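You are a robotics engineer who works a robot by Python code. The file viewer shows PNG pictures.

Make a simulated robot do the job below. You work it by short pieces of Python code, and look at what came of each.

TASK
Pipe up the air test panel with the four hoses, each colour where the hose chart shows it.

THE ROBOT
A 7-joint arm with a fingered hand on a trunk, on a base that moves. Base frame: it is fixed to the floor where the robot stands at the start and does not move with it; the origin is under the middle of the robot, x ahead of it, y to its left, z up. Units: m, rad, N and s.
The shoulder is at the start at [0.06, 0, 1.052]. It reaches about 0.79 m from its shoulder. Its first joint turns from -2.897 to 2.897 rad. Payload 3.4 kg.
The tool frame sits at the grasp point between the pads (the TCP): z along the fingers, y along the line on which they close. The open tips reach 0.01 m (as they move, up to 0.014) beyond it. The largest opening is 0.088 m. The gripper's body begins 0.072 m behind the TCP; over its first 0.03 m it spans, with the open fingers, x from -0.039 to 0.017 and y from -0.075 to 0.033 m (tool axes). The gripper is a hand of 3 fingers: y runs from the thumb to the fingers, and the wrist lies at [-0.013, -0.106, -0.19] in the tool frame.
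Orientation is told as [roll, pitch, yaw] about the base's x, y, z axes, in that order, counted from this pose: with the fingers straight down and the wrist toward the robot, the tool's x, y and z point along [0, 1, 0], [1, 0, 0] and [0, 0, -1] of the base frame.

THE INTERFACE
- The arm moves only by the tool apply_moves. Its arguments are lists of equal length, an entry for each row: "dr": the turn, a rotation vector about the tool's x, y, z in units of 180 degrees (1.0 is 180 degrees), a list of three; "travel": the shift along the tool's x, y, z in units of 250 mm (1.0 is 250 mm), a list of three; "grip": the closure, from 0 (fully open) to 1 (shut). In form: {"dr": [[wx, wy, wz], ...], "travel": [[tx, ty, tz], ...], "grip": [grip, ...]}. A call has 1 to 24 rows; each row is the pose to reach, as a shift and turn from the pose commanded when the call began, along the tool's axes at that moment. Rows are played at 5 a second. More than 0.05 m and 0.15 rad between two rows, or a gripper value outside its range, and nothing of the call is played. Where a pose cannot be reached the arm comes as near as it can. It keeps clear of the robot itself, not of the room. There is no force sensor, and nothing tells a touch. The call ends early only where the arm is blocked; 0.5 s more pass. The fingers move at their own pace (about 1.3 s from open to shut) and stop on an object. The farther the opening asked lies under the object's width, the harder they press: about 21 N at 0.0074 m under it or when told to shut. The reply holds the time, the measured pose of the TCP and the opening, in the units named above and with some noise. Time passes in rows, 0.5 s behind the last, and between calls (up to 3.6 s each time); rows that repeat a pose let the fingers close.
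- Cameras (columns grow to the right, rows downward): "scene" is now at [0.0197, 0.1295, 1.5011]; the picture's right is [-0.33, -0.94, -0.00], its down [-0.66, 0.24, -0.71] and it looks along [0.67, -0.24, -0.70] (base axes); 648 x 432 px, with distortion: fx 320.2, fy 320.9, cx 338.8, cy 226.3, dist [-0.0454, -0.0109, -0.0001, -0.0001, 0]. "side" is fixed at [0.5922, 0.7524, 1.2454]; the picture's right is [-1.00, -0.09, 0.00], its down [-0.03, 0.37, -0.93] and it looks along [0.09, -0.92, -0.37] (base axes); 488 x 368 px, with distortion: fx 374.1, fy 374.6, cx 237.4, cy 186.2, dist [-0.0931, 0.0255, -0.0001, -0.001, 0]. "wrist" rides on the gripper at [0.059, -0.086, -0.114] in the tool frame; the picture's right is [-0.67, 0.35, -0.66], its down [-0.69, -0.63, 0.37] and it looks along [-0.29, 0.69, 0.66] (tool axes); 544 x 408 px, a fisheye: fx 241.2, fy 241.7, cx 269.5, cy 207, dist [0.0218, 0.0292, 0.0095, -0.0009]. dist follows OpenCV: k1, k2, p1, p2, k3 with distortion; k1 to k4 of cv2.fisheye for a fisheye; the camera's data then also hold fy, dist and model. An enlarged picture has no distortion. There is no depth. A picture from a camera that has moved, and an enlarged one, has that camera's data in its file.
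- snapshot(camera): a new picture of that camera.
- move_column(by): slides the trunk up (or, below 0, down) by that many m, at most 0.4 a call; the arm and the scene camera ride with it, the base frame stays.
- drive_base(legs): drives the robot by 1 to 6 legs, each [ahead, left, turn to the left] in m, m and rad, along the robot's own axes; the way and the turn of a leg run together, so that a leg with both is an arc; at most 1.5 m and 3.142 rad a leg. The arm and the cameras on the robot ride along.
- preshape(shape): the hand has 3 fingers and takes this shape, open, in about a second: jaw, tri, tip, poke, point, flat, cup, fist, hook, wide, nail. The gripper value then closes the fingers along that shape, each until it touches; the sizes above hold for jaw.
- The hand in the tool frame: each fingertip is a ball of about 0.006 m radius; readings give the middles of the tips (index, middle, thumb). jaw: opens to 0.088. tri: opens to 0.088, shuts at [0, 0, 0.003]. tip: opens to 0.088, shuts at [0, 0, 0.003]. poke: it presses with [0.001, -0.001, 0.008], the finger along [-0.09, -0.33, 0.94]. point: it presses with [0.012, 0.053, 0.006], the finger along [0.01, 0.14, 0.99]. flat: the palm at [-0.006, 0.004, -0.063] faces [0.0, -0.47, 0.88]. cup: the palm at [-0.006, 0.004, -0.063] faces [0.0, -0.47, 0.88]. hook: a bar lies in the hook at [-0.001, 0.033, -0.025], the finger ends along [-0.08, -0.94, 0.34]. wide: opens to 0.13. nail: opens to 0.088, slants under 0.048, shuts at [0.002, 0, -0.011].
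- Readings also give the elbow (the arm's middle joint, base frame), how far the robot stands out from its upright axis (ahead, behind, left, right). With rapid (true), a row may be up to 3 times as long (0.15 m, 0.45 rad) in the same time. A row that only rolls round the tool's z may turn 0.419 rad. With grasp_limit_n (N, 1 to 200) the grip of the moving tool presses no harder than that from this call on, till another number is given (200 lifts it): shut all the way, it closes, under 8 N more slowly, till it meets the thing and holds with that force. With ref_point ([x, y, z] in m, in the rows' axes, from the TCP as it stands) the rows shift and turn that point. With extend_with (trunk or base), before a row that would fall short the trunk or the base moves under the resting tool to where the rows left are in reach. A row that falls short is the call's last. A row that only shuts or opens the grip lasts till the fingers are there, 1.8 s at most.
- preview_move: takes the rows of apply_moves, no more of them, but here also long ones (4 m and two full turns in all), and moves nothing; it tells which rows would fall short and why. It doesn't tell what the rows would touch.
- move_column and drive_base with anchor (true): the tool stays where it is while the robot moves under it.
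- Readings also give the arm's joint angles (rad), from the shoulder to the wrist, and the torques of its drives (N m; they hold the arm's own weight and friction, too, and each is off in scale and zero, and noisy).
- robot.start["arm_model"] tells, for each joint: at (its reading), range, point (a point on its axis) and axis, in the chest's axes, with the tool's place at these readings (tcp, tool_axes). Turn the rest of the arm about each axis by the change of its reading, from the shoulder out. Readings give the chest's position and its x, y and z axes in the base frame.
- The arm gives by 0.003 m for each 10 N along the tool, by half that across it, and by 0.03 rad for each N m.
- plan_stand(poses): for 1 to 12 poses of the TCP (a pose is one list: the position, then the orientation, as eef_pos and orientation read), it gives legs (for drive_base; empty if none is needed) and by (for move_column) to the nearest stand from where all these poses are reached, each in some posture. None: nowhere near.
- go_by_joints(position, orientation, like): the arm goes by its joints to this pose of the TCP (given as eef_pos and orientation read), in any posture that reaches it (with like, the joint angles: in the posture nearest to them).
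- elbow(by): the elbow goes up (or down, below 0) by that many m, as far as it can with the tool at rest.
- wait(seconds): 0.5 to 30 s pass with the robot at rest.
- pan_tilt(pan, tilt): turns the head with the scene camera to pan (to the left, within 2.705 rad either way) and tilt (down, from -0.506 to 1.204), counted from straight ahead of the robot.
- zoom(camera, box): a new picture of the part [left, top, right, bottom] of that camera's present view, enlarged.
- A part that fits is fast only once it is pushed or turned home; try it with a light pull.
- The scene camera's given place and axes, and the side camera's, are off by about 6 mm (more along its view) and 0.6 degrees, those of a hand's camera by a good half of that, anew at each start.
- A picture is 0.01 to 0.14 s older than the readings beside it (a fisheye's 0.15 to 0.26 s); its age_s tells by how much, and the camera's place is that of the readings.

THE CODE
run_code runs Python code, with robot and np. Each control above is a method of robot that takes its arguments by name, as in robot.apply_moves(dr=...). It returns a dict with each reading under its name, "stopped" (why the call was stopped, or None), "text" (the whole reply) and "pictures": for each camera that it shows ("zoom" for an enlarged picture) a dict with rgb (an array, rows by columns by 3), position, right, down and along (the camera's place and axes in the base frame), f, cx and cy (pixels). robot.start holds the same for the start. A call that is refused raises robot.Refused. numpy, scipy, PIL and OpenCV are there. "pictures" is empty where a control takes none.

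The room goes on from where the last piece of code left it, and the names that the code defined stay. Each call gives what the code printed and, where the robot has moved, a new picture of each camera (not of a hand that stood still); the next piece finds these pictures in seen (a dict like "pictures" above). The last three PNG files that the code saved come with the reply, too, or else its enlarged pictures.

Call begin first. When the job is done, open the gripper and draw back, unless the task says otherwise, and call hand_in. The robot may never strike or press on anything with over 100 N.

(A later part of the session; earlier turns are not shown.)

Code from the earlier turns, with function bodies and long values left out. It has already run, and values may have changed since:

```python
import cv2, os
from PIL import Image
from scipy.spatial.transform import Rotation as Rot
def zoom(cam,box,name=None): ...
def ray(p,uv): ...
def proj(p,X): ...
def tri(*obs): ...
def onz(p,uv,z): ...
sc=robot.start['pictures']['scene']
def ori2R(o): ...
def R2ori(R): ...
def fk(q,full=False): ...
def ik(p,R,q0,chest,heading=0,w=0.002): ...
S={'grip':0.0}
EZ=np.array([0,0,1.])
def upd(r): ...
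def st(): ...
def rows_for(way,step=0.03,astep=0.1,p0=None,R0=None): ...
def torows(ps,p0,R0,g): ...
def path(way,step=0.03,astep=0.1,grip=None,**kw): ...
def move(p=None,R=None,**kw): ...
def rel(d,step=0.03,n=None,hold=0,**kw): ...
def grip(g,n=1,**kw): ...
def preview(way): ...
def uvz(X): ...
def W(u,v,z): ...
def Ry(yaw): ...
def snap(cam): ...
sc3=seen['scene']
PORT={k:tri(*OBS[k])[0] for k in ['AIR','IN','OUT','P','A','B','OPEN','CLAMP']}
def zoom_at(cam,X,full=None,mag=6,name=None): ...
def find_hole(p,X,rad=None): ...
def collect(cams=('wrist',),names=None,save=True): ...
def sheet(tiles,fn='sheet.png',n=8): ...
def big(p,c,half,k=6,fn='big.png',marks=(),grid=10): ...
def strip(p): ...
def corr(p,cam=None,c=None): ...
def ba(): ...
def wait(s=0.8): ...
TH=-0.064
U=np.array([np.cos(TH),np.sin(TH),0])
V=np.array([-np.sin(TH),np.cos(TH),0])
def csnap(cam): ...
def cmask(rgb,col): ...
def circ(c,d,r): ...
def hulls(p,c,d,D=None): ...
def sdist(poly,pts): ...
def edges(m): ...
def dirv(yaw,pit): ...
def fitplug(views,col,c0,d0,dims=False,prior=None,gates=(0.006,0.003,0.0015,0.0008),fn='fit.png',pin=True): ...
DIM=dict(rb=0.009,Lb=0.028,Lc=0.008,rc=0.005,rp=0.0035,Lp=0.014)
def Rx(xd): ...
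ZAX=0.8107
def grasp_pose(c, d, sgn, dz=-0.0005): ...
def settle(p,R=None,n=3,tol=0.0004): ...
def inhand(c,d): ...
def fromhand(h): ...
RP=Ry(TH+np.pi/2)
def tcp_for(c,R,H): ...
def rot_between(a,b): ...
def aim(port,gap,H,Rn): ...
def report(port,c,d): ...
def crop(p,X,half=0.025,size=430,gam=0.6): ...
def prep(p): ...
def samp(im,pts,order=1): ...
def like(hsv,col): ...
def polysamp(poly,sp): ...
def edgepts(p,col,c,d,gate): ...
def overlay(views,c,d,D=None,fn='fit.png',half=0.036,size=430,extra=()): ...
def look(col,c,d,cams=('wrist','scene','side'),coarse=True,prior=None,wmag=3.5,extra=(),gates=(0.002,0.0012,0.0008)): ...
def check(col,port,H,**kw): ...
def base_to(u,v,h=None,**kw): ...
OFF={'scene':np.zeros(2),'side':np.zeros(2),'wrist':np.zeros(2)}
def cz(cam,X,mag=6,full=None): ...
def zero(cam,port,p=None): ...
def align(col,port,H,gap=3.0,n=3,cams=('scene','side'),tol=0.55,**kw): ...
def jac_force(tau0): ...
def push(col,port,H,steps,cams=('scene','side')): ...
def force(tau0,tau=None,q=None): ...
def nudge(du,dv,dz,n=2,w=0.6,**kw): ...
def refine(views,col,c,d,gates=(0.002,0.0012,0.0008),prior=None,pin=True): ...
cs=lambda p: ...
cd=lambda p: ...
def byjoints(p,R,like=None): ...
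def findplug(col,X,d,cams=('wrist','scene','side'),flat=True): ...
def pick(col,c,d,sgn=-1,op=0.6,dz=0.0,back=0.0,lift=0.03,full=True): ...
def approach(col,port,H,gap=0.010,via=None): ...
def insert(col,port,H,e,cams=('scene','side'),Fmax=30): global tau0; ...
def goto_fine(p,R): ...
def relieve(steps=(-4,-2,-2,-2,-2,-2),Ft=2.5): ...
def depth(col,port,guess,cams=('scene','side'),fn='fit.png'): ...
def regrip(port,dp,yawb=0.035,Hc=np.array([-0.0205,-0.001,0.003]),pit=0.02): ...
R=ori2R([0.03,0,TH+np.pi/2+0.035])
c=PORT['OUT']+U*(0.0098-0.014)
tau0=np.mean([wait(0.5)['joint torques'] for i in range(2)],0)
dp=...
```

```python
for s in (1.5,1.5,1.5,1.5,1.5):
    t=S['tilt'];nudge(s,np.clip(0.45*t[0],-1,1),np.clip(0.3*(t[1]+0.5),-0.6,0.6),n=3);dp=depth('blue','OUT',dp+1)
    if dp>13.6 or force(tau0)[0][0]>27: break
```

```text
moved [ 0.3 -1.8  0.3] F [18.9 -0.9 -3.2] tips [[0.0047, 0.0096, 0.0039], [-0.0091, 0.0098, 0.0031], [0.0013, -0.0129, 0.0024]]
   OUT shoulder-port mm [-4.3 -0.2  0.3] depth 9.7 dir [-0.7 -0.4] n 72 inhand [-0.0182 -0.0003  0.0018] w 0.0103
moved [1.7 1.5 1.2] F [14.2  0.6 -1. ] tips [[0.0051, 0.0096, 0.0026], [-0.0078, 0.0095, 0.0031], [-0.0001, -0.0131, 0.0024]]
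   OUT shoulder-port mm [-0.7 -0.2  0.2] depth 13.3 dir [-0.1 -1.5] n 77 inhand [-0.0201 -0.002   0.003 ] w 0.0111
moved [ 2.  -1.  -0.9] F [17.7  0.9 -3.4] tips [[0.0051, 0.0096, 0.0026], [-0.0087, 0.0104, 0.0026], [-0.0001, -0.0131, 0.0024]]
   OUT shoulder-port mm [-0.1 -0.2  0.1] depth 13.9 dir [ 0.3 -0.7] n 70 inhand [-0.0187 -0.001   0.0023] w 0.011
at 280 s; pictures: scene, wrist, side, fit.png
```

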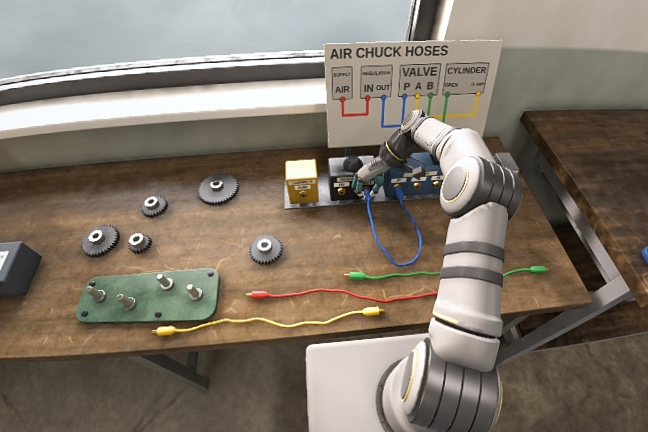

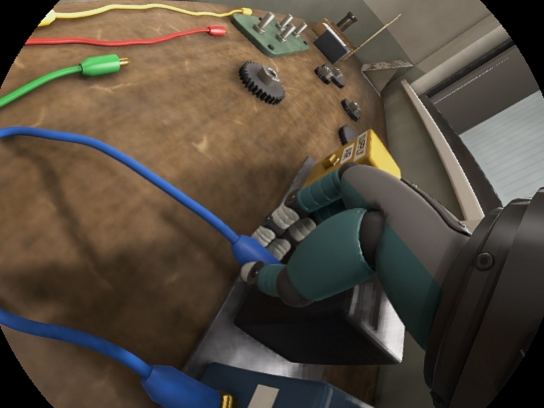

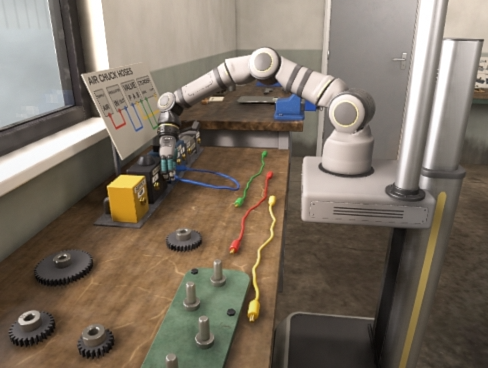

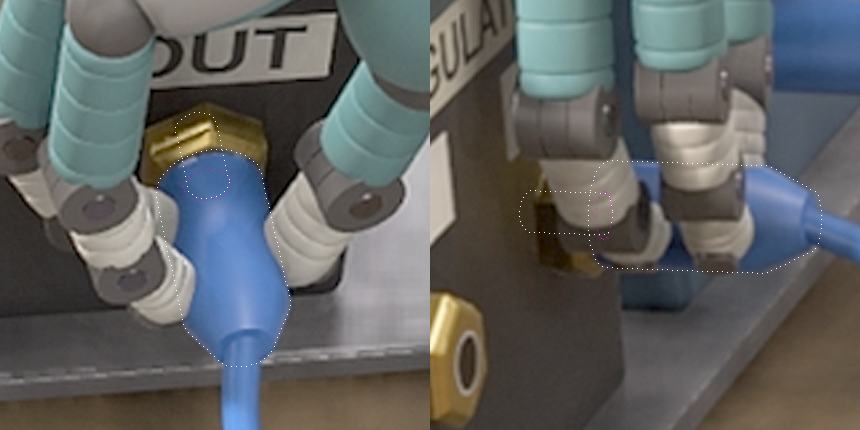

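```python
def finish(col,port,cams=('scene','side'),op=0.64,extra=1.2):
    if extra: nudge(extra,0,0);dp=depth(col,port,14,cams)
    relieve((-4,-2,-2,-1.5,-1.5,-1.5),Ft=3.0)
    n=0
    while force(tau0)[0][0]>-5 and n<4: nudge(-1.3,0,0);n+=1
    dp=depth(col,port,14,cams)
    if dp<13.2: print('DID NOT HOLD');return False
    nudge(-force(tau0)[0][0]/3+1.0,0,0)
    grip(op);wait(0.5)
    rel(W(-0.003,0,0.03),step=0.008);rel(W(-0.03,0,0.04),step=0.02);wait()
    depth(col,port,14,cams=('wrist',)+tuple(c for c in cams if c!='wrist'));return True
finish('blue','OUT')
```

```text
moved [-0.5 -1.3 -0.9] F [20.2  0.8 -4.4] tips [[0.0051, 0.0096, 0.0026], [-0.0072, 0.0101, 0.0027], [-0.0001, -0.0131, 0.0024]]
   OUT shoulder-port mm [ 0.1 -0.3  0. ] depth 14.1 dir [ 0.2 -0.4] n 74 inhand [-0.0195  0.0003  0.0014] w 0.0111
moved [-0.   0.4  0.1] F [ 9.1 -1.1 -1.6] tips [[0.0064, 0.0103, 0.003], [-0.0072, 0.0101, 0.0027], [-0.0001, -0.0131, 0.0024]]
moved [0.2 1.  0.5] F [ 3.  -0.7 -1.6] tips [[0.0047, 0.0104, 0.0029], [-0.0078, 0.0111, 0.0026], [-0.0006, -0.0132, 0.0015]]
moved [-1.9 -1.1 -0.5] F [-5.   1.  -0.7] tips [[0.0047, 0.0104, 0.0029], [-0.0078, 0.0101, 0.003], [-0.0006, -0.0132, 0.0015]]
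   OUT shoulder-port mm [-0.3 -0.3  0. ] depth 13.7 dir [1.  0.2] n 75 inhand [-0.0208 -0.      0.0016] w 0.0109
moved [ 1.7  0.6 -0.7] F [ 2.   0.8 -1.7] tips [[0.0047, 0.0104, 0.0029], [-0.0078, 0.0101, 0.003], [-0.0006, -0.0132, 0.0015]]
   OUT shoulder-port mm [ 0.9 -0.7 -0.3] depth 14.9 dir [1.3 0.5] n 154 inhand [-0.0543 -0.0026  0.071 ] w 0.0318
at 293 s; pictures: scene, wrist, side, fit.png
```

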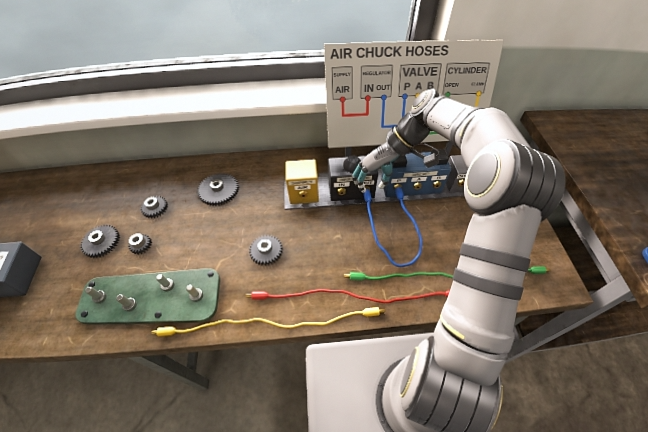

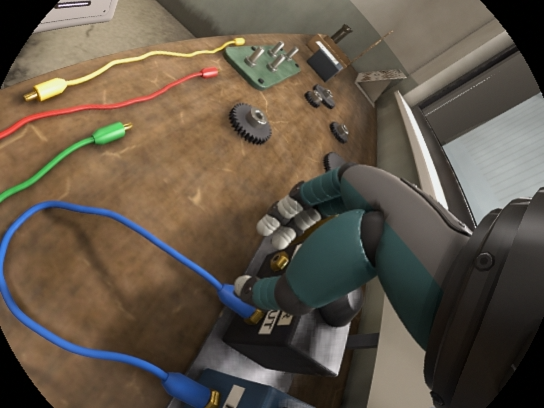

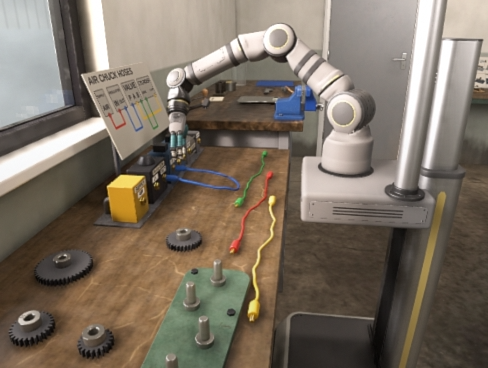

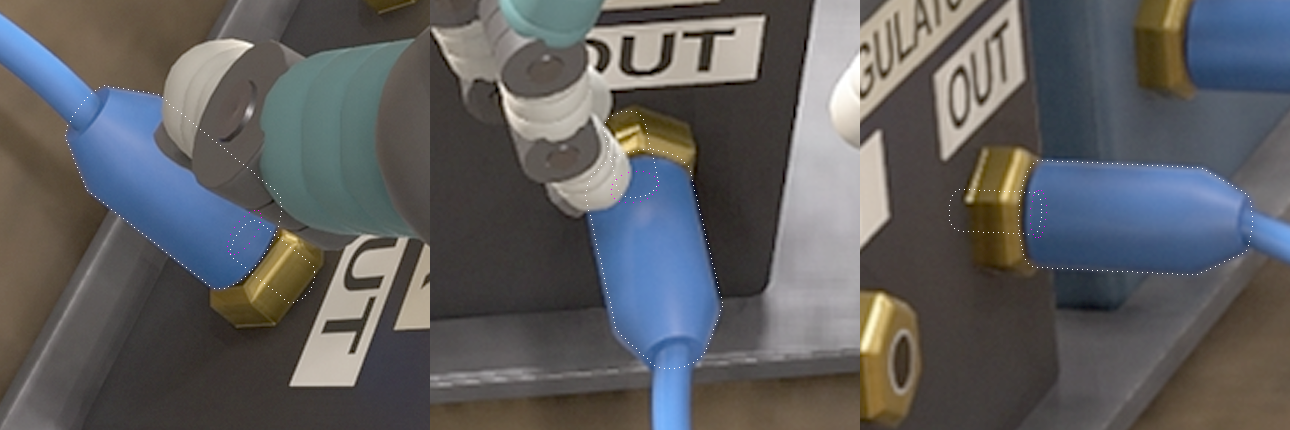

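```python
move(W(0.80,-0.25,0.98),Ry(TH+0.6))
base_to(0.13,-0.42)
OFF['scene']=np.zeros(2)
upd(robot.pan_tilt(pan=-0.25,tilt=0.95))
move(W(0.68,-0.50,0.93),Ry(TH));wait();st()
```

```text
base now [ 0.1296 -0.42    1.0581] -0.07306732388957844
t 302.8 p [ 0.6484 -0.5431  0.9308] ori [-0.004  0.    -0.065] w 0.0318 
 q [ 0.307  0.389  0.096  1.852  0.37   0.288 -0.564] base [ 0.1064 -0.4246 -0.071 ] chest [ 0.1027 -0.4274  1.0581] 
 tips [[0.0047, 0.022, 0.0031], [-0.0084, 0.0219, 0.0023], [-0.001, -0.0227, 0.0022]]
at 303 s; pictures: scene, wrist, side
```

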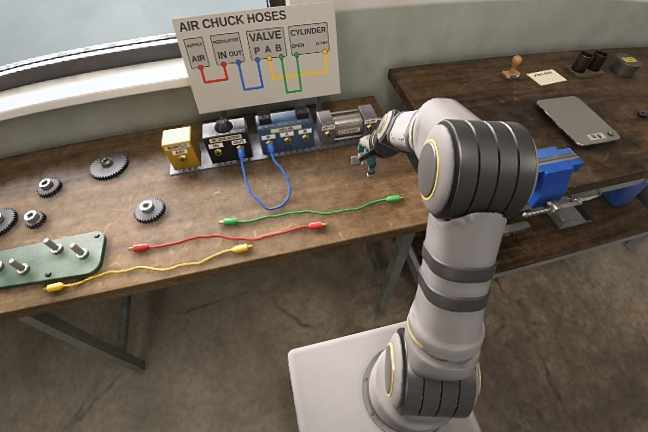

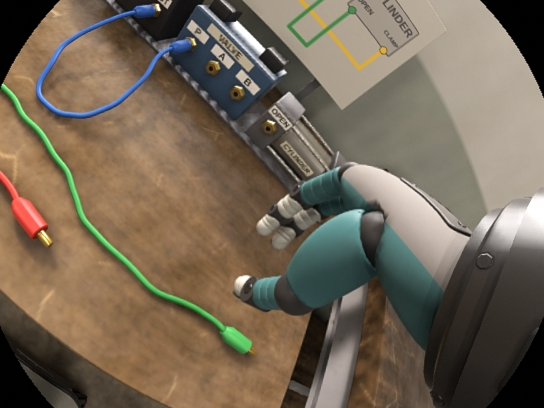

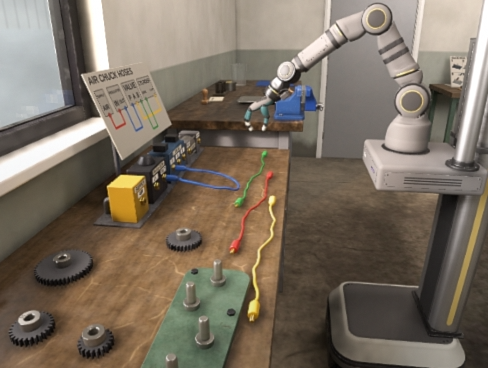

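```python
scf=corr(seen['scene'],'scene');sdf=corr(seen['side'],'side');wrf=corr(seen['wrist'],'wrist')
X=tri((scf,(394,198)),(sdf,(264,154)),(wrf,(237,340)))[0];print(uvz(X))
for uv in [(381,313),(414,283),(141,367)]: print('foot',uvz(onz(scf,uv,0)))
print('bench2 corner',uvz(tri((scf,(389,68)),(cs(sc3),(503,84)),(cs(sc),(455,104)))[0]))
print('vice handle',uvz(tri((scf,(545,211)),(sdf,(319,108)))[0]))
cc,dd=findplug('green',X,-V)
p=zoom('scene',[340,200,520,330])
Image.fromarray(np.hstack([cv2.resize(p['rgb'],(600,430)),np.array(Image.open('fit.png'))])).save('m.png')
```

```text
[ 0.6618 -0.5848  0.8114]
foot [ 0.6141 -0.6319  0.    ]
foot [ 0.7212 -0.8472  0.    ]
foot [0.6362 0.4826 0.    ]
bench2 corner [ 1.1799 -0.7448  0.8945]
vice handle [ 0.4481 -0.8512  0.9421]
plug [ 0.6573 -0.5978  0.8135] [-0.0757 -0.997  -0.0177]
at 303 s; pictures: fit.png, m.png
```

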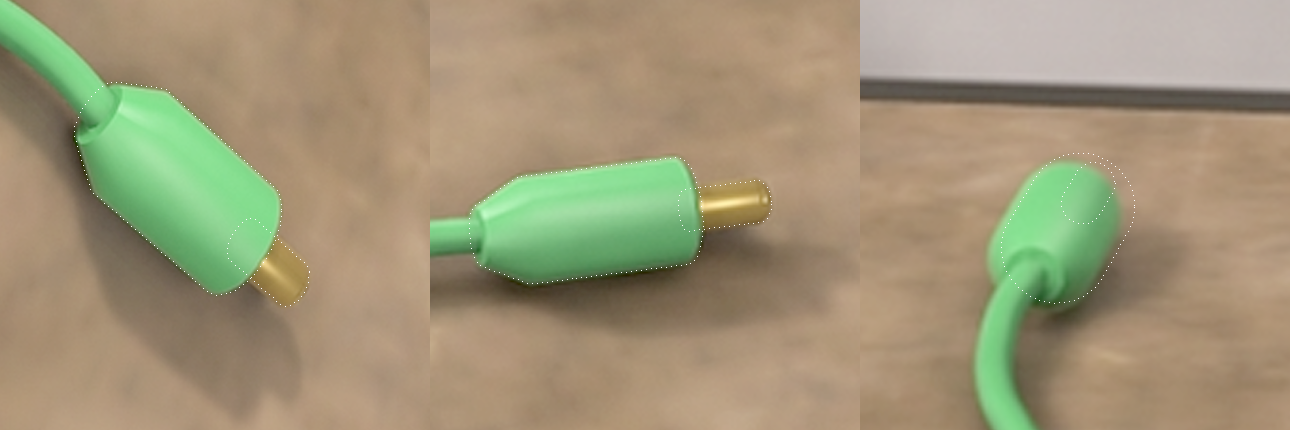

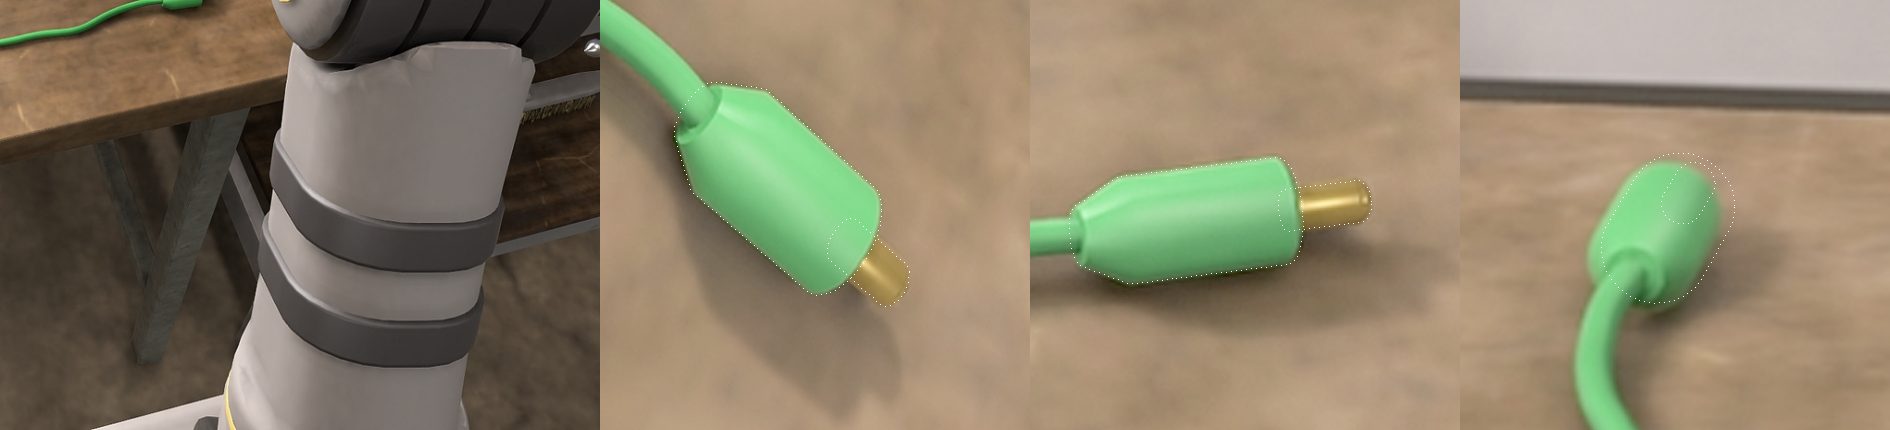

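```python
def flatfit(vs,col,c,d):
    pr=lambda c,d:np.r_[(c[2]-ZAX)*1000*6,d[2]*100]
    c=np.array(c);c[2]=ZAX;d=np.array([d[0],d[1],0]);d/=np.linalg.norm(d)
    c,d=refine(vs,col,c,d,gates=(0.004,0.003,0.002,0.0012),prior=pr);overlay(vs,c,d);print('plug',uvz(c),uvz(d));return c,d
vs=S['views']
for sub in ([0],[1],[0,2],[0,1,2]): c1,d1_=flatfit([vs[i] for i in sub],'green',cc,dd)
cc,dd=c1,d1_
print(S['r']['stands out'])
for z in (0.25,0.3,0.35): print(z,uvz(onz(sdf,(335,283),z)-S['chest']),uvz(onz(sdf,(330,335),z)-S['chest']),uvz(onz(sdf,(462,340),z)-S['chest']))
p=zoom('side',[300,240,488,368]);q=zoom('scene',[360,280,420,325])
Image.fromarray(np.hstack([cv2.resize(p['rgb'],(630,430)),cv2.resize(q['rgb'],(600,430))])).save('m.png')
```

```text
plug [ 0.6579 -0.5997  0.8107] [-0.0809 -0.9967 -0.0006]
plug [ 0.6595 -0.599   0.8107] [-0.0875 -0.9962  0.0004]
plug [ 0.6579 -0.5997  0.8107] [-0.081  -0.9967 -0.0006]
plug [ 0.6575 -0.598   0.813 ] [-0.0884 -0.9961 -0.001 ]
[0.604, 0.276, 0.28, 0.281]
0.25 [ 0.2145 -0.1493 -0.8081] [ 0.2558  0.1623 -0.8081] [-0.2132  0.137  -0.8081]
0.3 [ 0.2247 -0.0811 -0.7581] [ 0.264   0.2148 -0.7581] [-0.1815  0.1909 -0.7581]
0.35 [ 0.235  -0.0129 -0.7081] [ 0.2721  0.2674 -0.7081] [-0.1498  0.2447 -0.7081]
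at 303 s; pictures: fit.png, m.png
```

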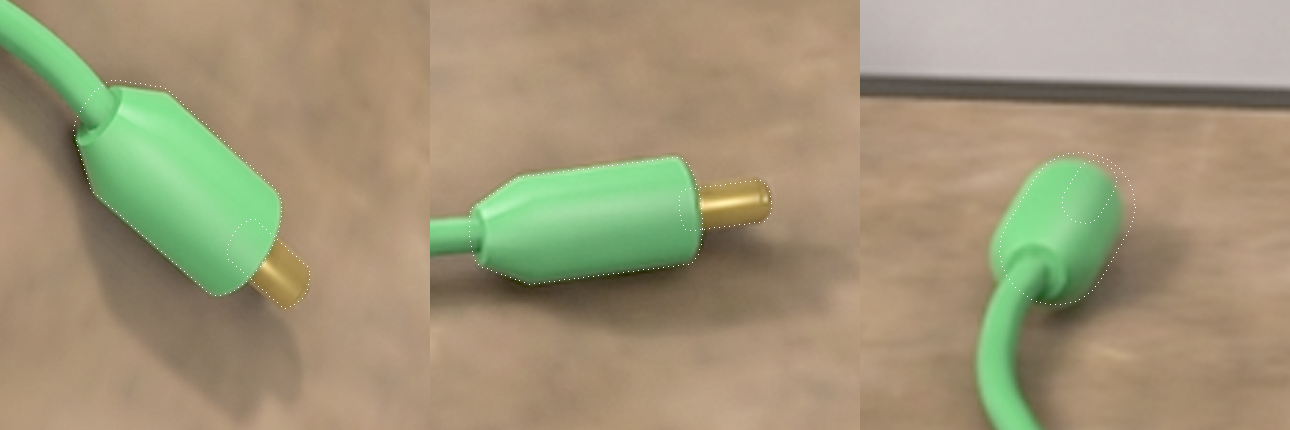

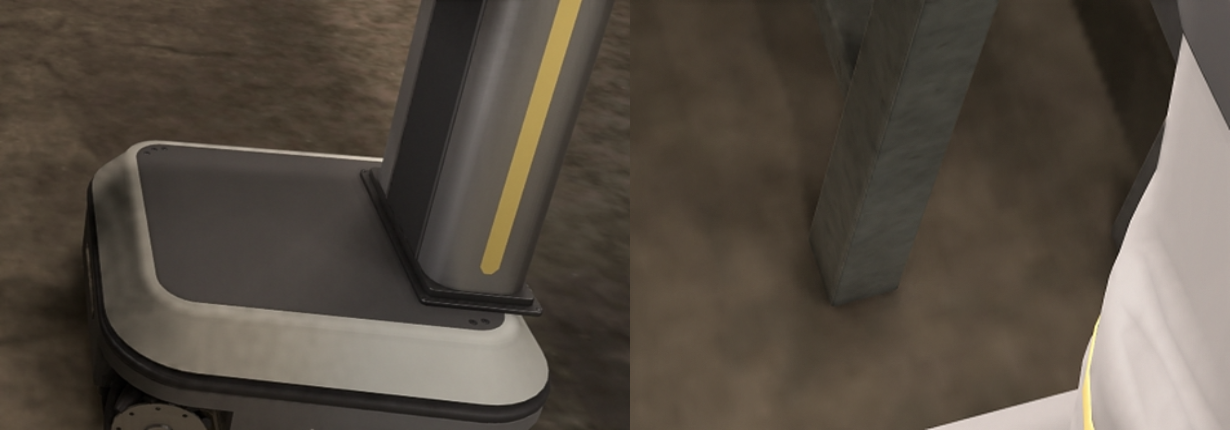

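```python
cc=W(0.6587,-0.5994,ZAX);dd=W(-0.084,-0.9965,0)
H=pick('green',cc,dd,dz=-0.0003);st()
c_,d_=look('green',*fromhand(H),coarse=False,gates=(0.004,0.0025,0.0015,0.0008));H=inhand(c_,d_);print(H)
```

```text
at [0.6 1.3 0.7]
w 0.012 [[0.0053, 0.0097, 0.0029], [-0.0098, 0.0107, 0.003], [0.0, -0.0149, 0.0022]]
w 0.0104 [[0.0037, 0.0104, 0.004], [-0.0089, 0.0078, 0.0013], [0.003, -0.0127, 0.0022]]
t 314.8 p [ 0.6222 -0.622   0.842 ] ori [ 0.002  0.    -0.147] w 0.0104 
 q [ 0.709  0.639  0.349  1.85   0.447  0.089 -0.845] base [ 0.1065 -0.4246 -0.071 ] chest [ 0.1027 -0.4277  1.0581] 
 tips [[0.0037, 0.0104, 0.004], [-0.0089, 0.0078, 0.0013], [0.003, -0.0127, 0.0022]]
(array([-0.0222,  0.0032,  0.006 ]), array([-0.9907,  0.1009,  0.0911]))
at 315 s; pictures: scene, wrist, side, fit.png
```

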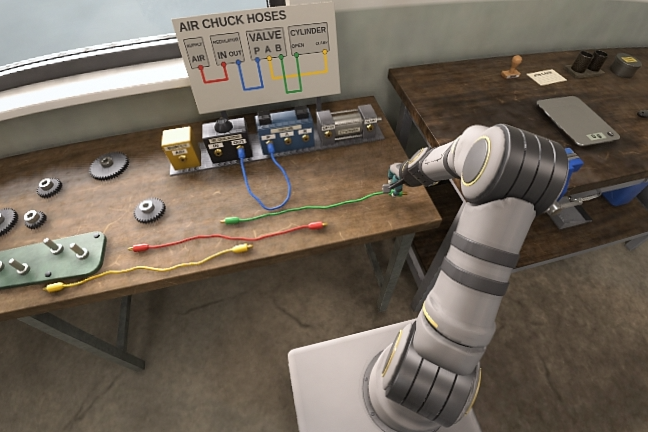

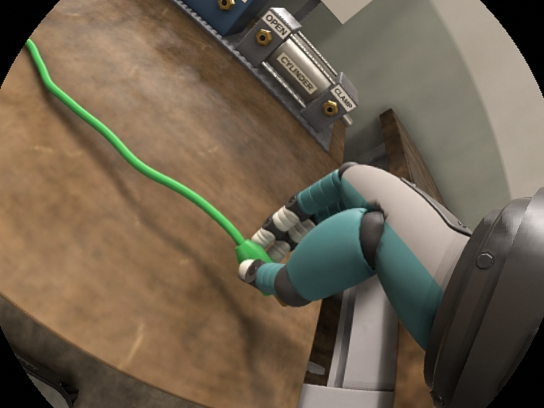

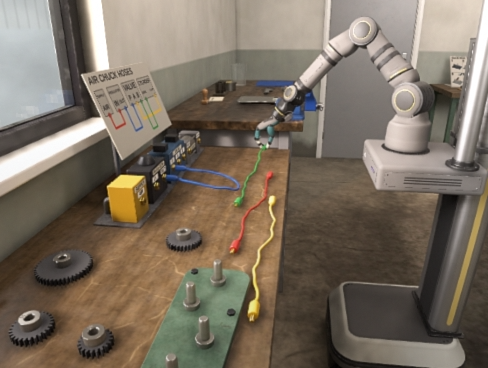

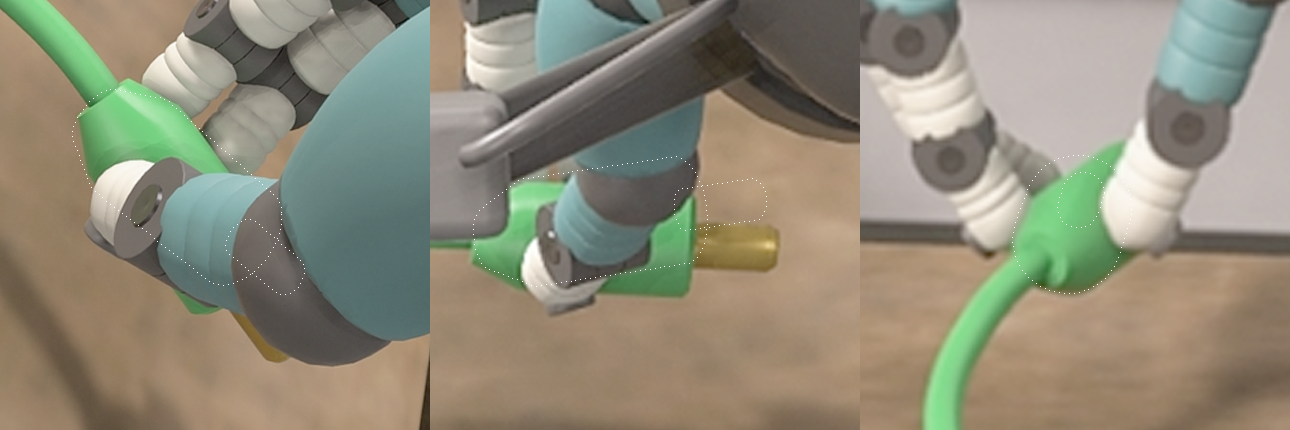

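```python
vs=S['views'];H0=(np.array([-0.023,-0.005,0.005]),np.array([-0.975,-0.22,0.0]))
c_,d_=fitplug(vs,'green',*fromhand(H0),fn=None);c_,d_=refine(vs,'green',c_,d_);print(inhand(c_,d_))
rel([0,0,0.8140-S['p'][2]],step=0.006);wait(0.5);grip(0.78,grasp_limit_n=200);wait(0.5);grip(0.6);wait(0.6)
rel([0,0,0.03],step=0.01);rel(W(0,0.05,0.02));wait()
c_[2]=ZAX
cc,dd=findplug('green',c_-d_*0.017,[d_[0],d_[1],0])
cc,dd=flatfit(S['views'][:1],'green',cc,dd);overlay(S['views'],cc,dd)
```

```text
(array([-0.0196, -0.0078,  0.0017]), array([-0.945 , -0.3201, -0.0664]))
plug [ 0.6545 -0.6028  0.8108] [-0.2303 -0.9731  0.0096]
plug [ 0.6546 -0.6029  0.8107] [-0.2279 -0.9737  0.0011]
at 323 s; pictures: scene, wrist, side, fit.png
```

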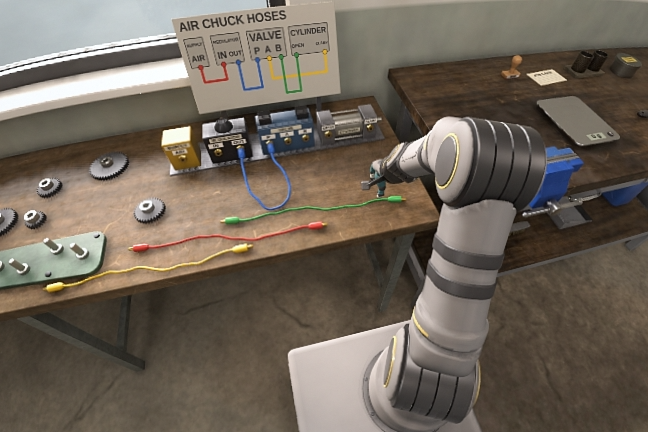

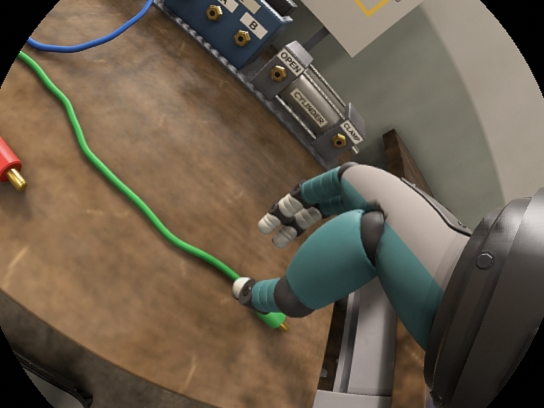

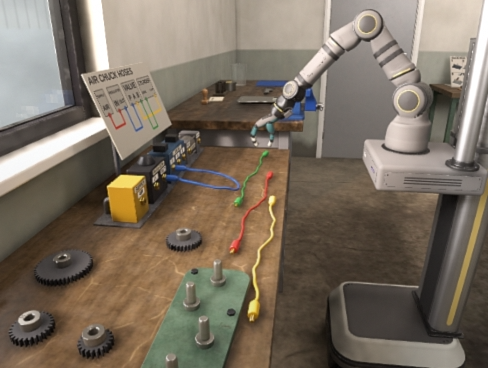

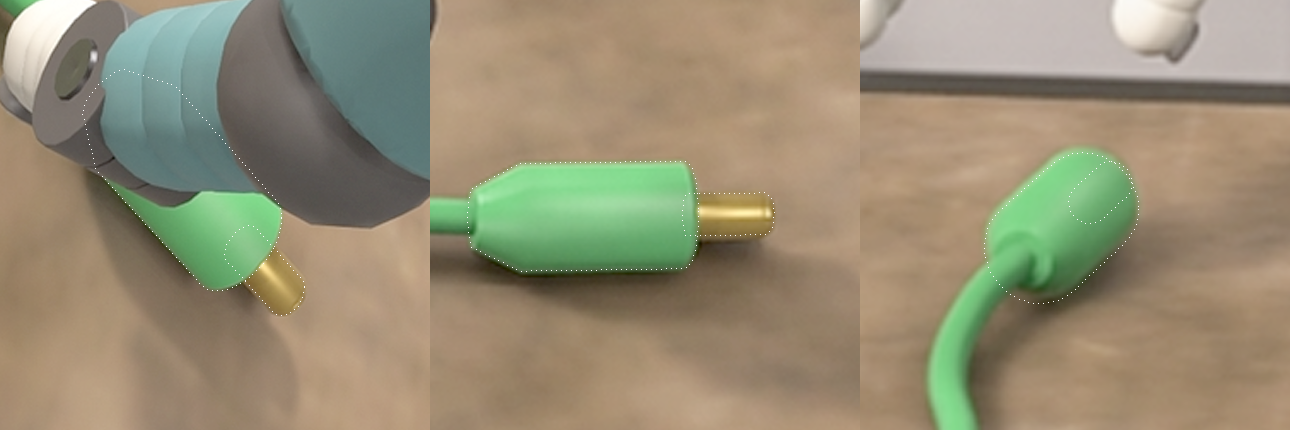

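```python
def fithand(col,H,cams=('wrist','scene','side')):
    c,d=fromhand(H);vs=[cz(cam,c-d*0.005,6 if cam!='wrist' else 3.5) for cam in cams];S['views']=vs;res=[]
    sg=np.sign(H[1][0])
    for yw in (0,-0.2,0.2):
        Rr=Rot.from_rotvec([0,0,yw]).as_matrix();piv=np.array([-0.002,-0.001,0.002])
        h=(piv+Rr@(H[0]-piv),Rr@H[1])
        c,d=refine(vs,col,*fromhand(h),gates=(0.004,0.0025,0.0015,0.0008))
        n=0
        for p,(kb,kg,s) in zip(vs,S['sel']):
            hb,hp=hulls(p,c,d)
            if len(kb): n+=(np.abs(sdist(hb,kb))/s<0.0004).sum()
            if len(kg): n+=(np.abs(sdist(hp,kg))/s<0.0004).sum()
        res.append((n,c,d))
    n,c,d=max(res,key=lambda r:r[0]);overlay(vs,c,d);h=inhand(c,d);print('inhand',*h,[r[0] for r in res]);return h
H=pick('green',cc,dd,dz=-0.0005,back=-0.001,full=False)
H=fithand('green',H)
```

```text
at [ 0.  -1.2  0.7]
w 0.0121 [[0.0058, 0.0093, 0.0027], [-0.0092, 0.0104, 0.0028], [0.0001, -0.0148, 0.0019]]
w 0.0121 [[0.0058, 0.0093, 0.0027], [-0.0092, 0.0104, 0.0028], [0.0001, -0.0148, 0.0019]]
inhand [-0.0184 -0.0035  0.0022] [-0.997   0.074   0.0239] [np.int64(120), np.int64(74), np.int64(118)]
at 333 s; pictures: scene, wrist, side, fit.png
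```

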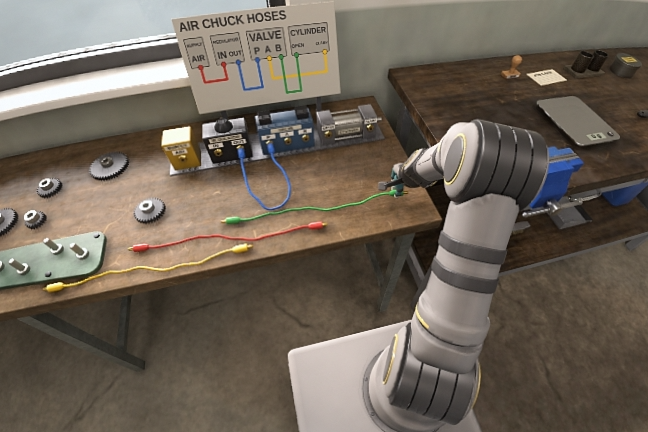

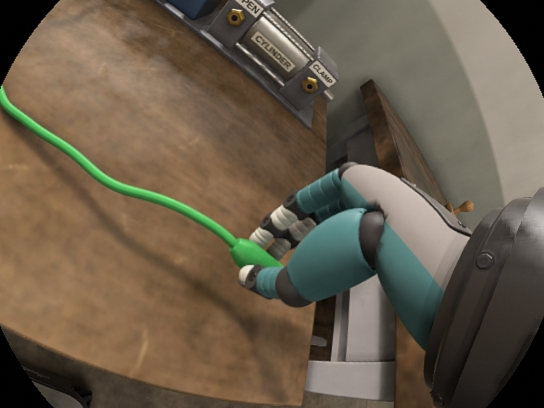

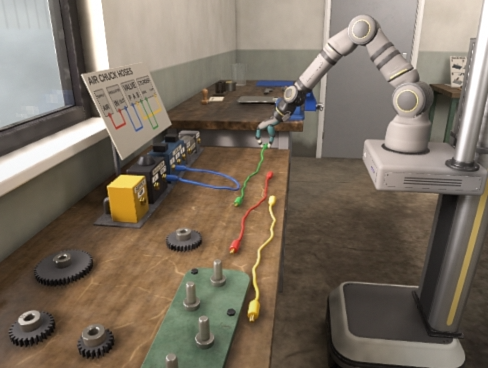

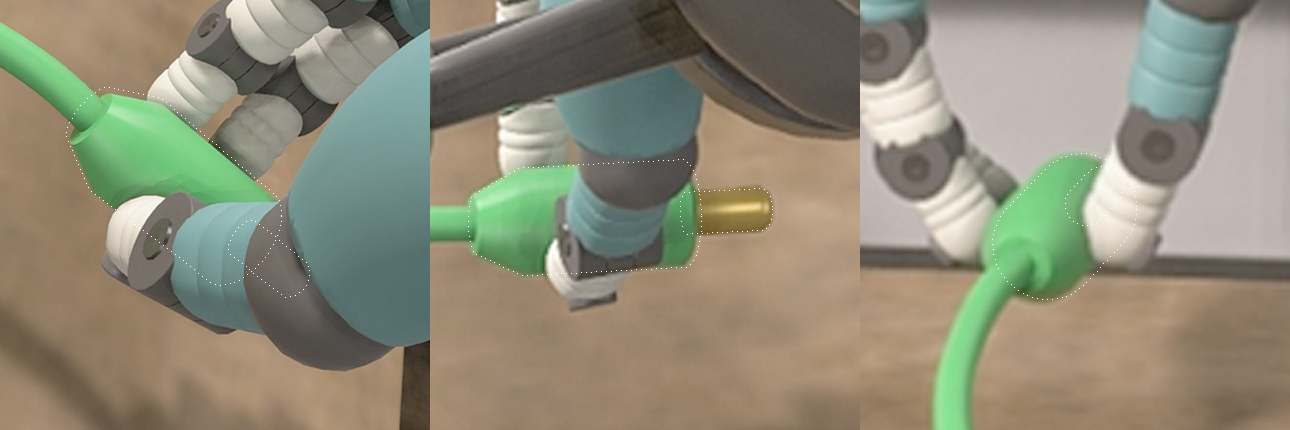

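```python
path([(W(0.70,-0.56,0.875),Ry(TH)),(W(0.73,-0.51,0.875),Ry(TH+0.7))],step=0.02,astep=0.08);st()
base_to(0.25,-0.53,anchor=True);st()
move(W(0.74,-0.48,0.875),Ry(TH+1.3),astep=0.08)
base_to(0.32,-0.53,anchor=True);st();print(S['r']['stands out'])
upd(robot.pan_tilt(pan=-0.1,tilt=0.9))
H=approach('green','OPEN',H,via=[(W(0.80,-0.46,0.865),RP)])
```

```text
t 335.8 p [ 0.6962 -0.5575  0.8744] ori [-0.006  0.003  0.635] w 0.0113 
 q [ 0.641  0.894  0.473  1.316  0.312  0.693 -1.311] base [ 0.1064 -0.4246 -0.071 ] chest [ 0.103  -0.4287  1.0569] 
 tips [[0.0046, 0.0104, 0.0041], [-0.0099, 0.0092, 0.0031], [0.0005, -0.0148, 0.0029]]
base now [ 0.2487 -0.5301  1.0575] -0.07447092892465576
t 340.3 p [ 0.6948 -0.5567  0.874 ] ori [0.    0.006 0.634] w 0.0122 
 q [ 0.845  0.518  0.764  2.075  0.517  0.305 -1.396] base [ 0.2129 -0.5475 -0.071 ] chest [ 0.2143 -0.5449  1.0575] 
 tips [[0.0046, 0.0104, 0.0041], [-0.0103, 0.0109, 0.0034], [-0.001, -0.0134, 0.002]]
base now [ 0.3212 -0.5302  1.0586] -0.07447092892465576
t 345.4 p [ 0.7089 -0.5283  0.875 ] ori [-0.002  0.     1.235] w 0.0113 
 q [ 0.958  0.565  0.899  2.094  0.363  0.627 -1.761] base [ 0.2843 -0.5467 -0.075 ] chest [ 0.2866 -0.5497  1.0586] 
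 tips [[0.006, 0.0093, 0.0033], [-0.0084, 0.0098, 0.0029], [-0.0002, -0.0149, 0.0022]]
[0.461, 0.26, 0.262, 0.273]
t 351.6 p [ 0.8453 -0.5104  0.8535] ori [-0.023  0.     1.429] w 0.0104 
 q [ 0.476  1.009  0.681  1.306  0.105  0.934 -1.648] base [ 0.2843 -0.5467 -0.075 ] chest [ 0.287  -0.5497  1.0586] 
 tips [[0.005, 0.0089, 0.0037], [-0.0084, 0.0098, 0.0029], [0.0017, -0.0138, 0.0029]]
zero scene OPEN [-1.07 -1.28] axes mm [2.8 4.4]
tip-port (u,v,z) mm [-9.    0.14  1.49] dir yaw,pitch deg [-6.1  7.9] inhand [-0.0183 -0.0018  0.0027] [-0.9929 -0.0281 -0.1153] w 0.0104 t 351.6
at 352 s; pictures: scene, wrist, side, fit.png
```

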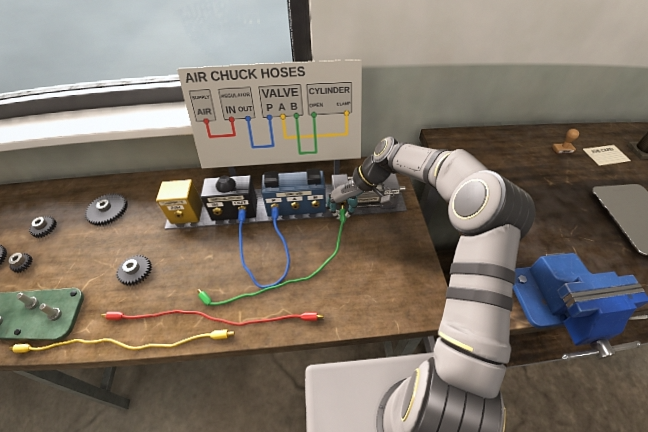

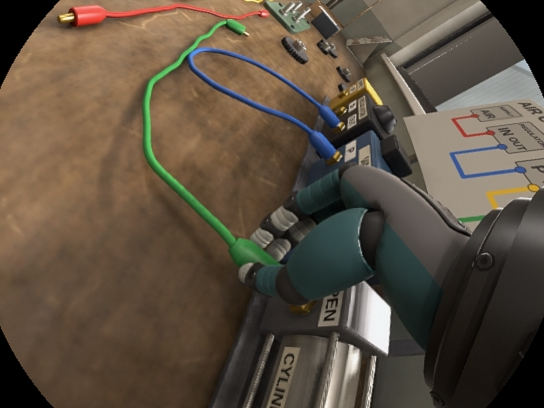

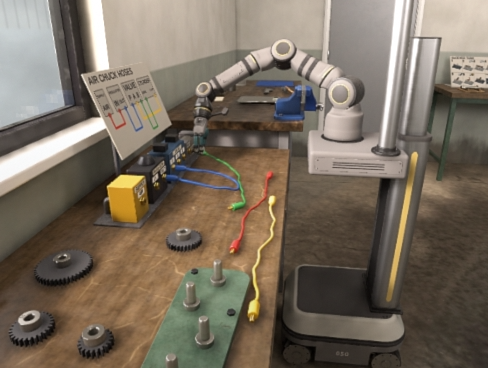

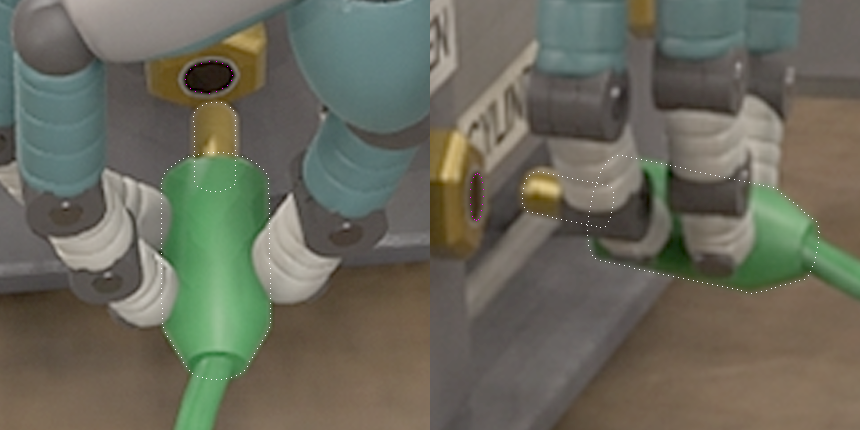

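```python
def square(col,port,H,gap=0.008,cams=('scene','side'),yawb=1.0,pitb=-0.5):
    dt=uvz(fromhand(H)[1]);want=np.cos(np.radians(yawb))*U+np.sin(np.radians(yawb))*V+np.radians(pitb)*EZ;want/=np.linalg.norm(want)
    R=rot_between(S['R']@H[1],want)@S['R'];tipH=H[0]+H[1]*DIM['Lp']
    p=PORT[port]-U*gap-R@tipH
    move(p,R,step=0.004,astep=0.03);wait(0.7)
    return check(col,port,H,cams=cams,coarse=False,gates=(0.003,0.002,0.0012,0.0008))
H=square('green','OPEN',H);st()
tau0=S['tau'].copy()
H,e=align('green','OPEN',H,n=4)
```

```text
tip-port (u,v,z) mm [-8.38  0.81 -0.08] dir yaw,pitch deg [ 2.  -0.5] inhand [-0.0197 -0.0016  0.0017] [-0.9931 -0.0077 -0.1173] w 0.0117 t 354.2
t 354.2 p [ 0.8443 -0.514   0.8558] ori [ 0.126 -0.003  1.549] w 0.0117 
 q [ 0.358  1.161  0.639  0.972  0.061  1.271 -1.621] base [ 0.2843 -0.5467 -0.075 ] chest [ 0.2871 -0.5496  1.0586] 
 tips [[0.005, 0.0089, 0.0037], [-0.0084, 0.0098, 0.0029], [-0.0002, -0.0147, 0.0018]]
tip-port (u,v,z) mm [-8.31  0.93  0.45] dir yaw,pitch deg [ 2.2 -0. ] inhand [-0.0197 -0.0016  0.0012] [-0.9921 -0.0047 -0.1255] w 0.0117 t 354.2
moved [ 5.1 -1.2  0.3] F [ 0.2 -0.2  0.3] tips [[0.005, 0.0089, 0.0037], [-0.0084, 0.0098, 0.0029], [-0.0002, -0.0147, 0.0018]]
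tip-port (u,v,z) mm [-4.11 -0.13 -0.44] dir yaw,pitch deg [ 2. -0.] inhand [-0.019  -0.0014  0.0025] [-0.9921 -0.0077 -0.1253] w 0.0117 t 355.7
at 356 s; pictures: scene, wrist, side, fit.png
```

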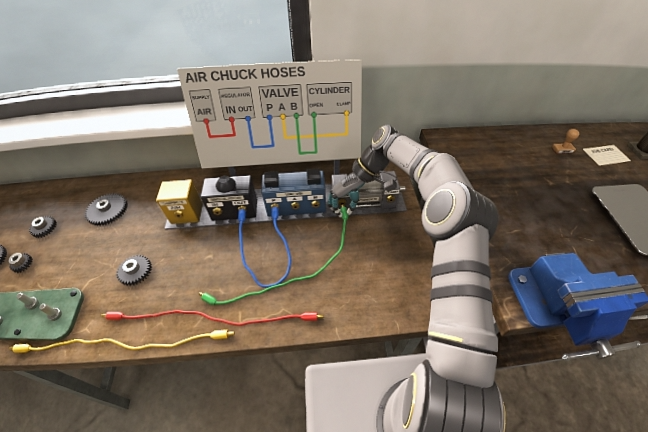

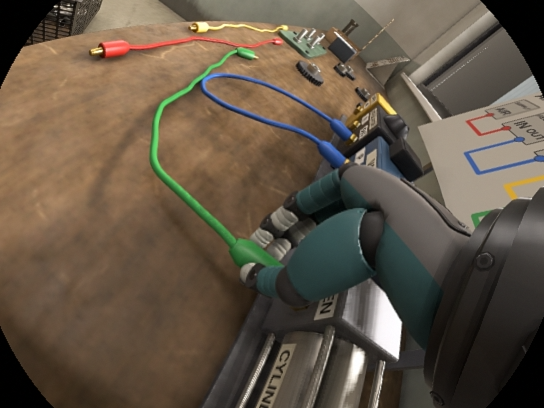

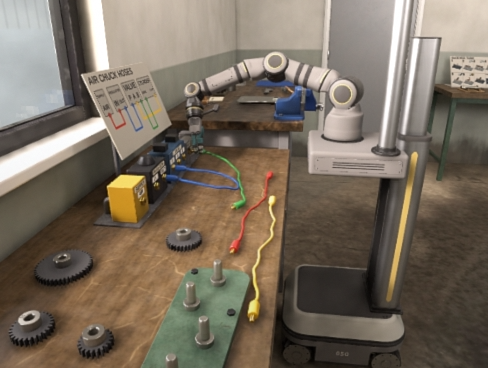

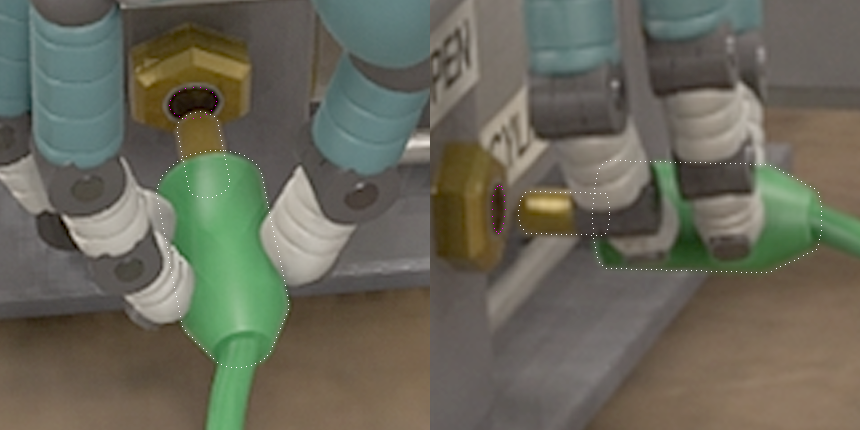

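```python
def steer(col,port,dp,steps,cams=('scene','side'),Fmax=27,goal=13.6):
    for s in steps:
        t=S['tilt'];nudge(s,np.clip(0.45*t[0],-1,1)*(dp>5),np.clip(0.3*(t[1]+0.5),-0.6,0.6)*(dp>5),n=3)
        dp=depth(col,port,min(dp+s*0.6,13),cams)
        if dp>goal or force(tau0)[0][0]>Fmax: break
    return dp
def enter(col,port,e,cams=('scene','side')):
    global tau0
    tau0=np.mean([wait(0.5)['joint torques'] for i in range(2)],0)
    nudge(-e[0]+5,-0.6*e[1],-0.6*e[2],n=6);return depth(col,port,3,cams)
dp=enter('green','OPEN',e)
if dp>1.5: dp=steer('green','OPEN',dp,(3,2.5,2),Fmax=9,goal=8.5)
st()
```

```text
moved [7.4 0.4 0.1] F [ 3.3 -0.6 -0.6] tips [[0.005, 0.0089, 0.0037], [-0.0084, 0.0098, 0.0029], [0.001, -0.0138, 0.0025]]
   OPEN shoulder-port mm [-11.3  -0.3   0.1] depth 2.7 dir [1.8 0.7] n 86 inhand [-0.0184 -0.0014  0.0023] w 0.0117
moved [ 3.8 -0.2  0.7] F [ 7.5 -0.3 -0.9] tips [[0.0045, 0.0098, 0.0035], [-0.0084, 0.0098, 0.0029], [0.001, -0.0138, 0.0025]]
   OPEN shoulder-port mm [-9.5 -0.1  0.3] depth 4.5 dir [ 0.6 -0.4] n 82 inhand [-0.0164 -0.0009  0.003 ] w 0.0117
moved [ 1.6  0.2 -1.2] F [ 7.1 -0.9 -1. ] tips [[0.0045, 0.0098, 0.0035], [-0.0084, 0.0098, 0.0029], [0.001, -0.0138, 0.0025]]
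   OPEN shoulder-port mm [-6.8 -0.2 -0.1] depth 7.2 dir [1.4 0.9] n 83 inhand [-0.0174 -0.0013  0.002 ] w 0.0123
moved [2.2 1.3 0.9] F [11.3  0.2 -1.9] tips [[0.0052, 0.009, 0.0032], [-0.0089, 0.0097, 0.002], [0.001, -0.0138, 0.0025]]
   OPEN shoulder-port mm [-6.  -0.1 -0. ] depth 8.0 dir [0.2 1.4] n 88 inhand [-0.0161 -0.0024  0.003 ] w 0.0103
t 363.7 p [ 0.8644 -0.5148  0.8567] ori [ 0.13  -0.004  1.551] w 0.0103 
 q [ 0.279  1.269  0.623  0.735  0.049  1.379 -1.607] base [ 0.2843 -0.5467 -0.075 ] chest [ 0.2863 -0.5484  1.0569] 
 tips [[0.0052, 0.009, 0.0032], [-0.0089, 0.0097, 0.002], [0.001, -0.0138, 0.0025]]
at 364 s; pictures: scene, wrist, side, fit.png
```

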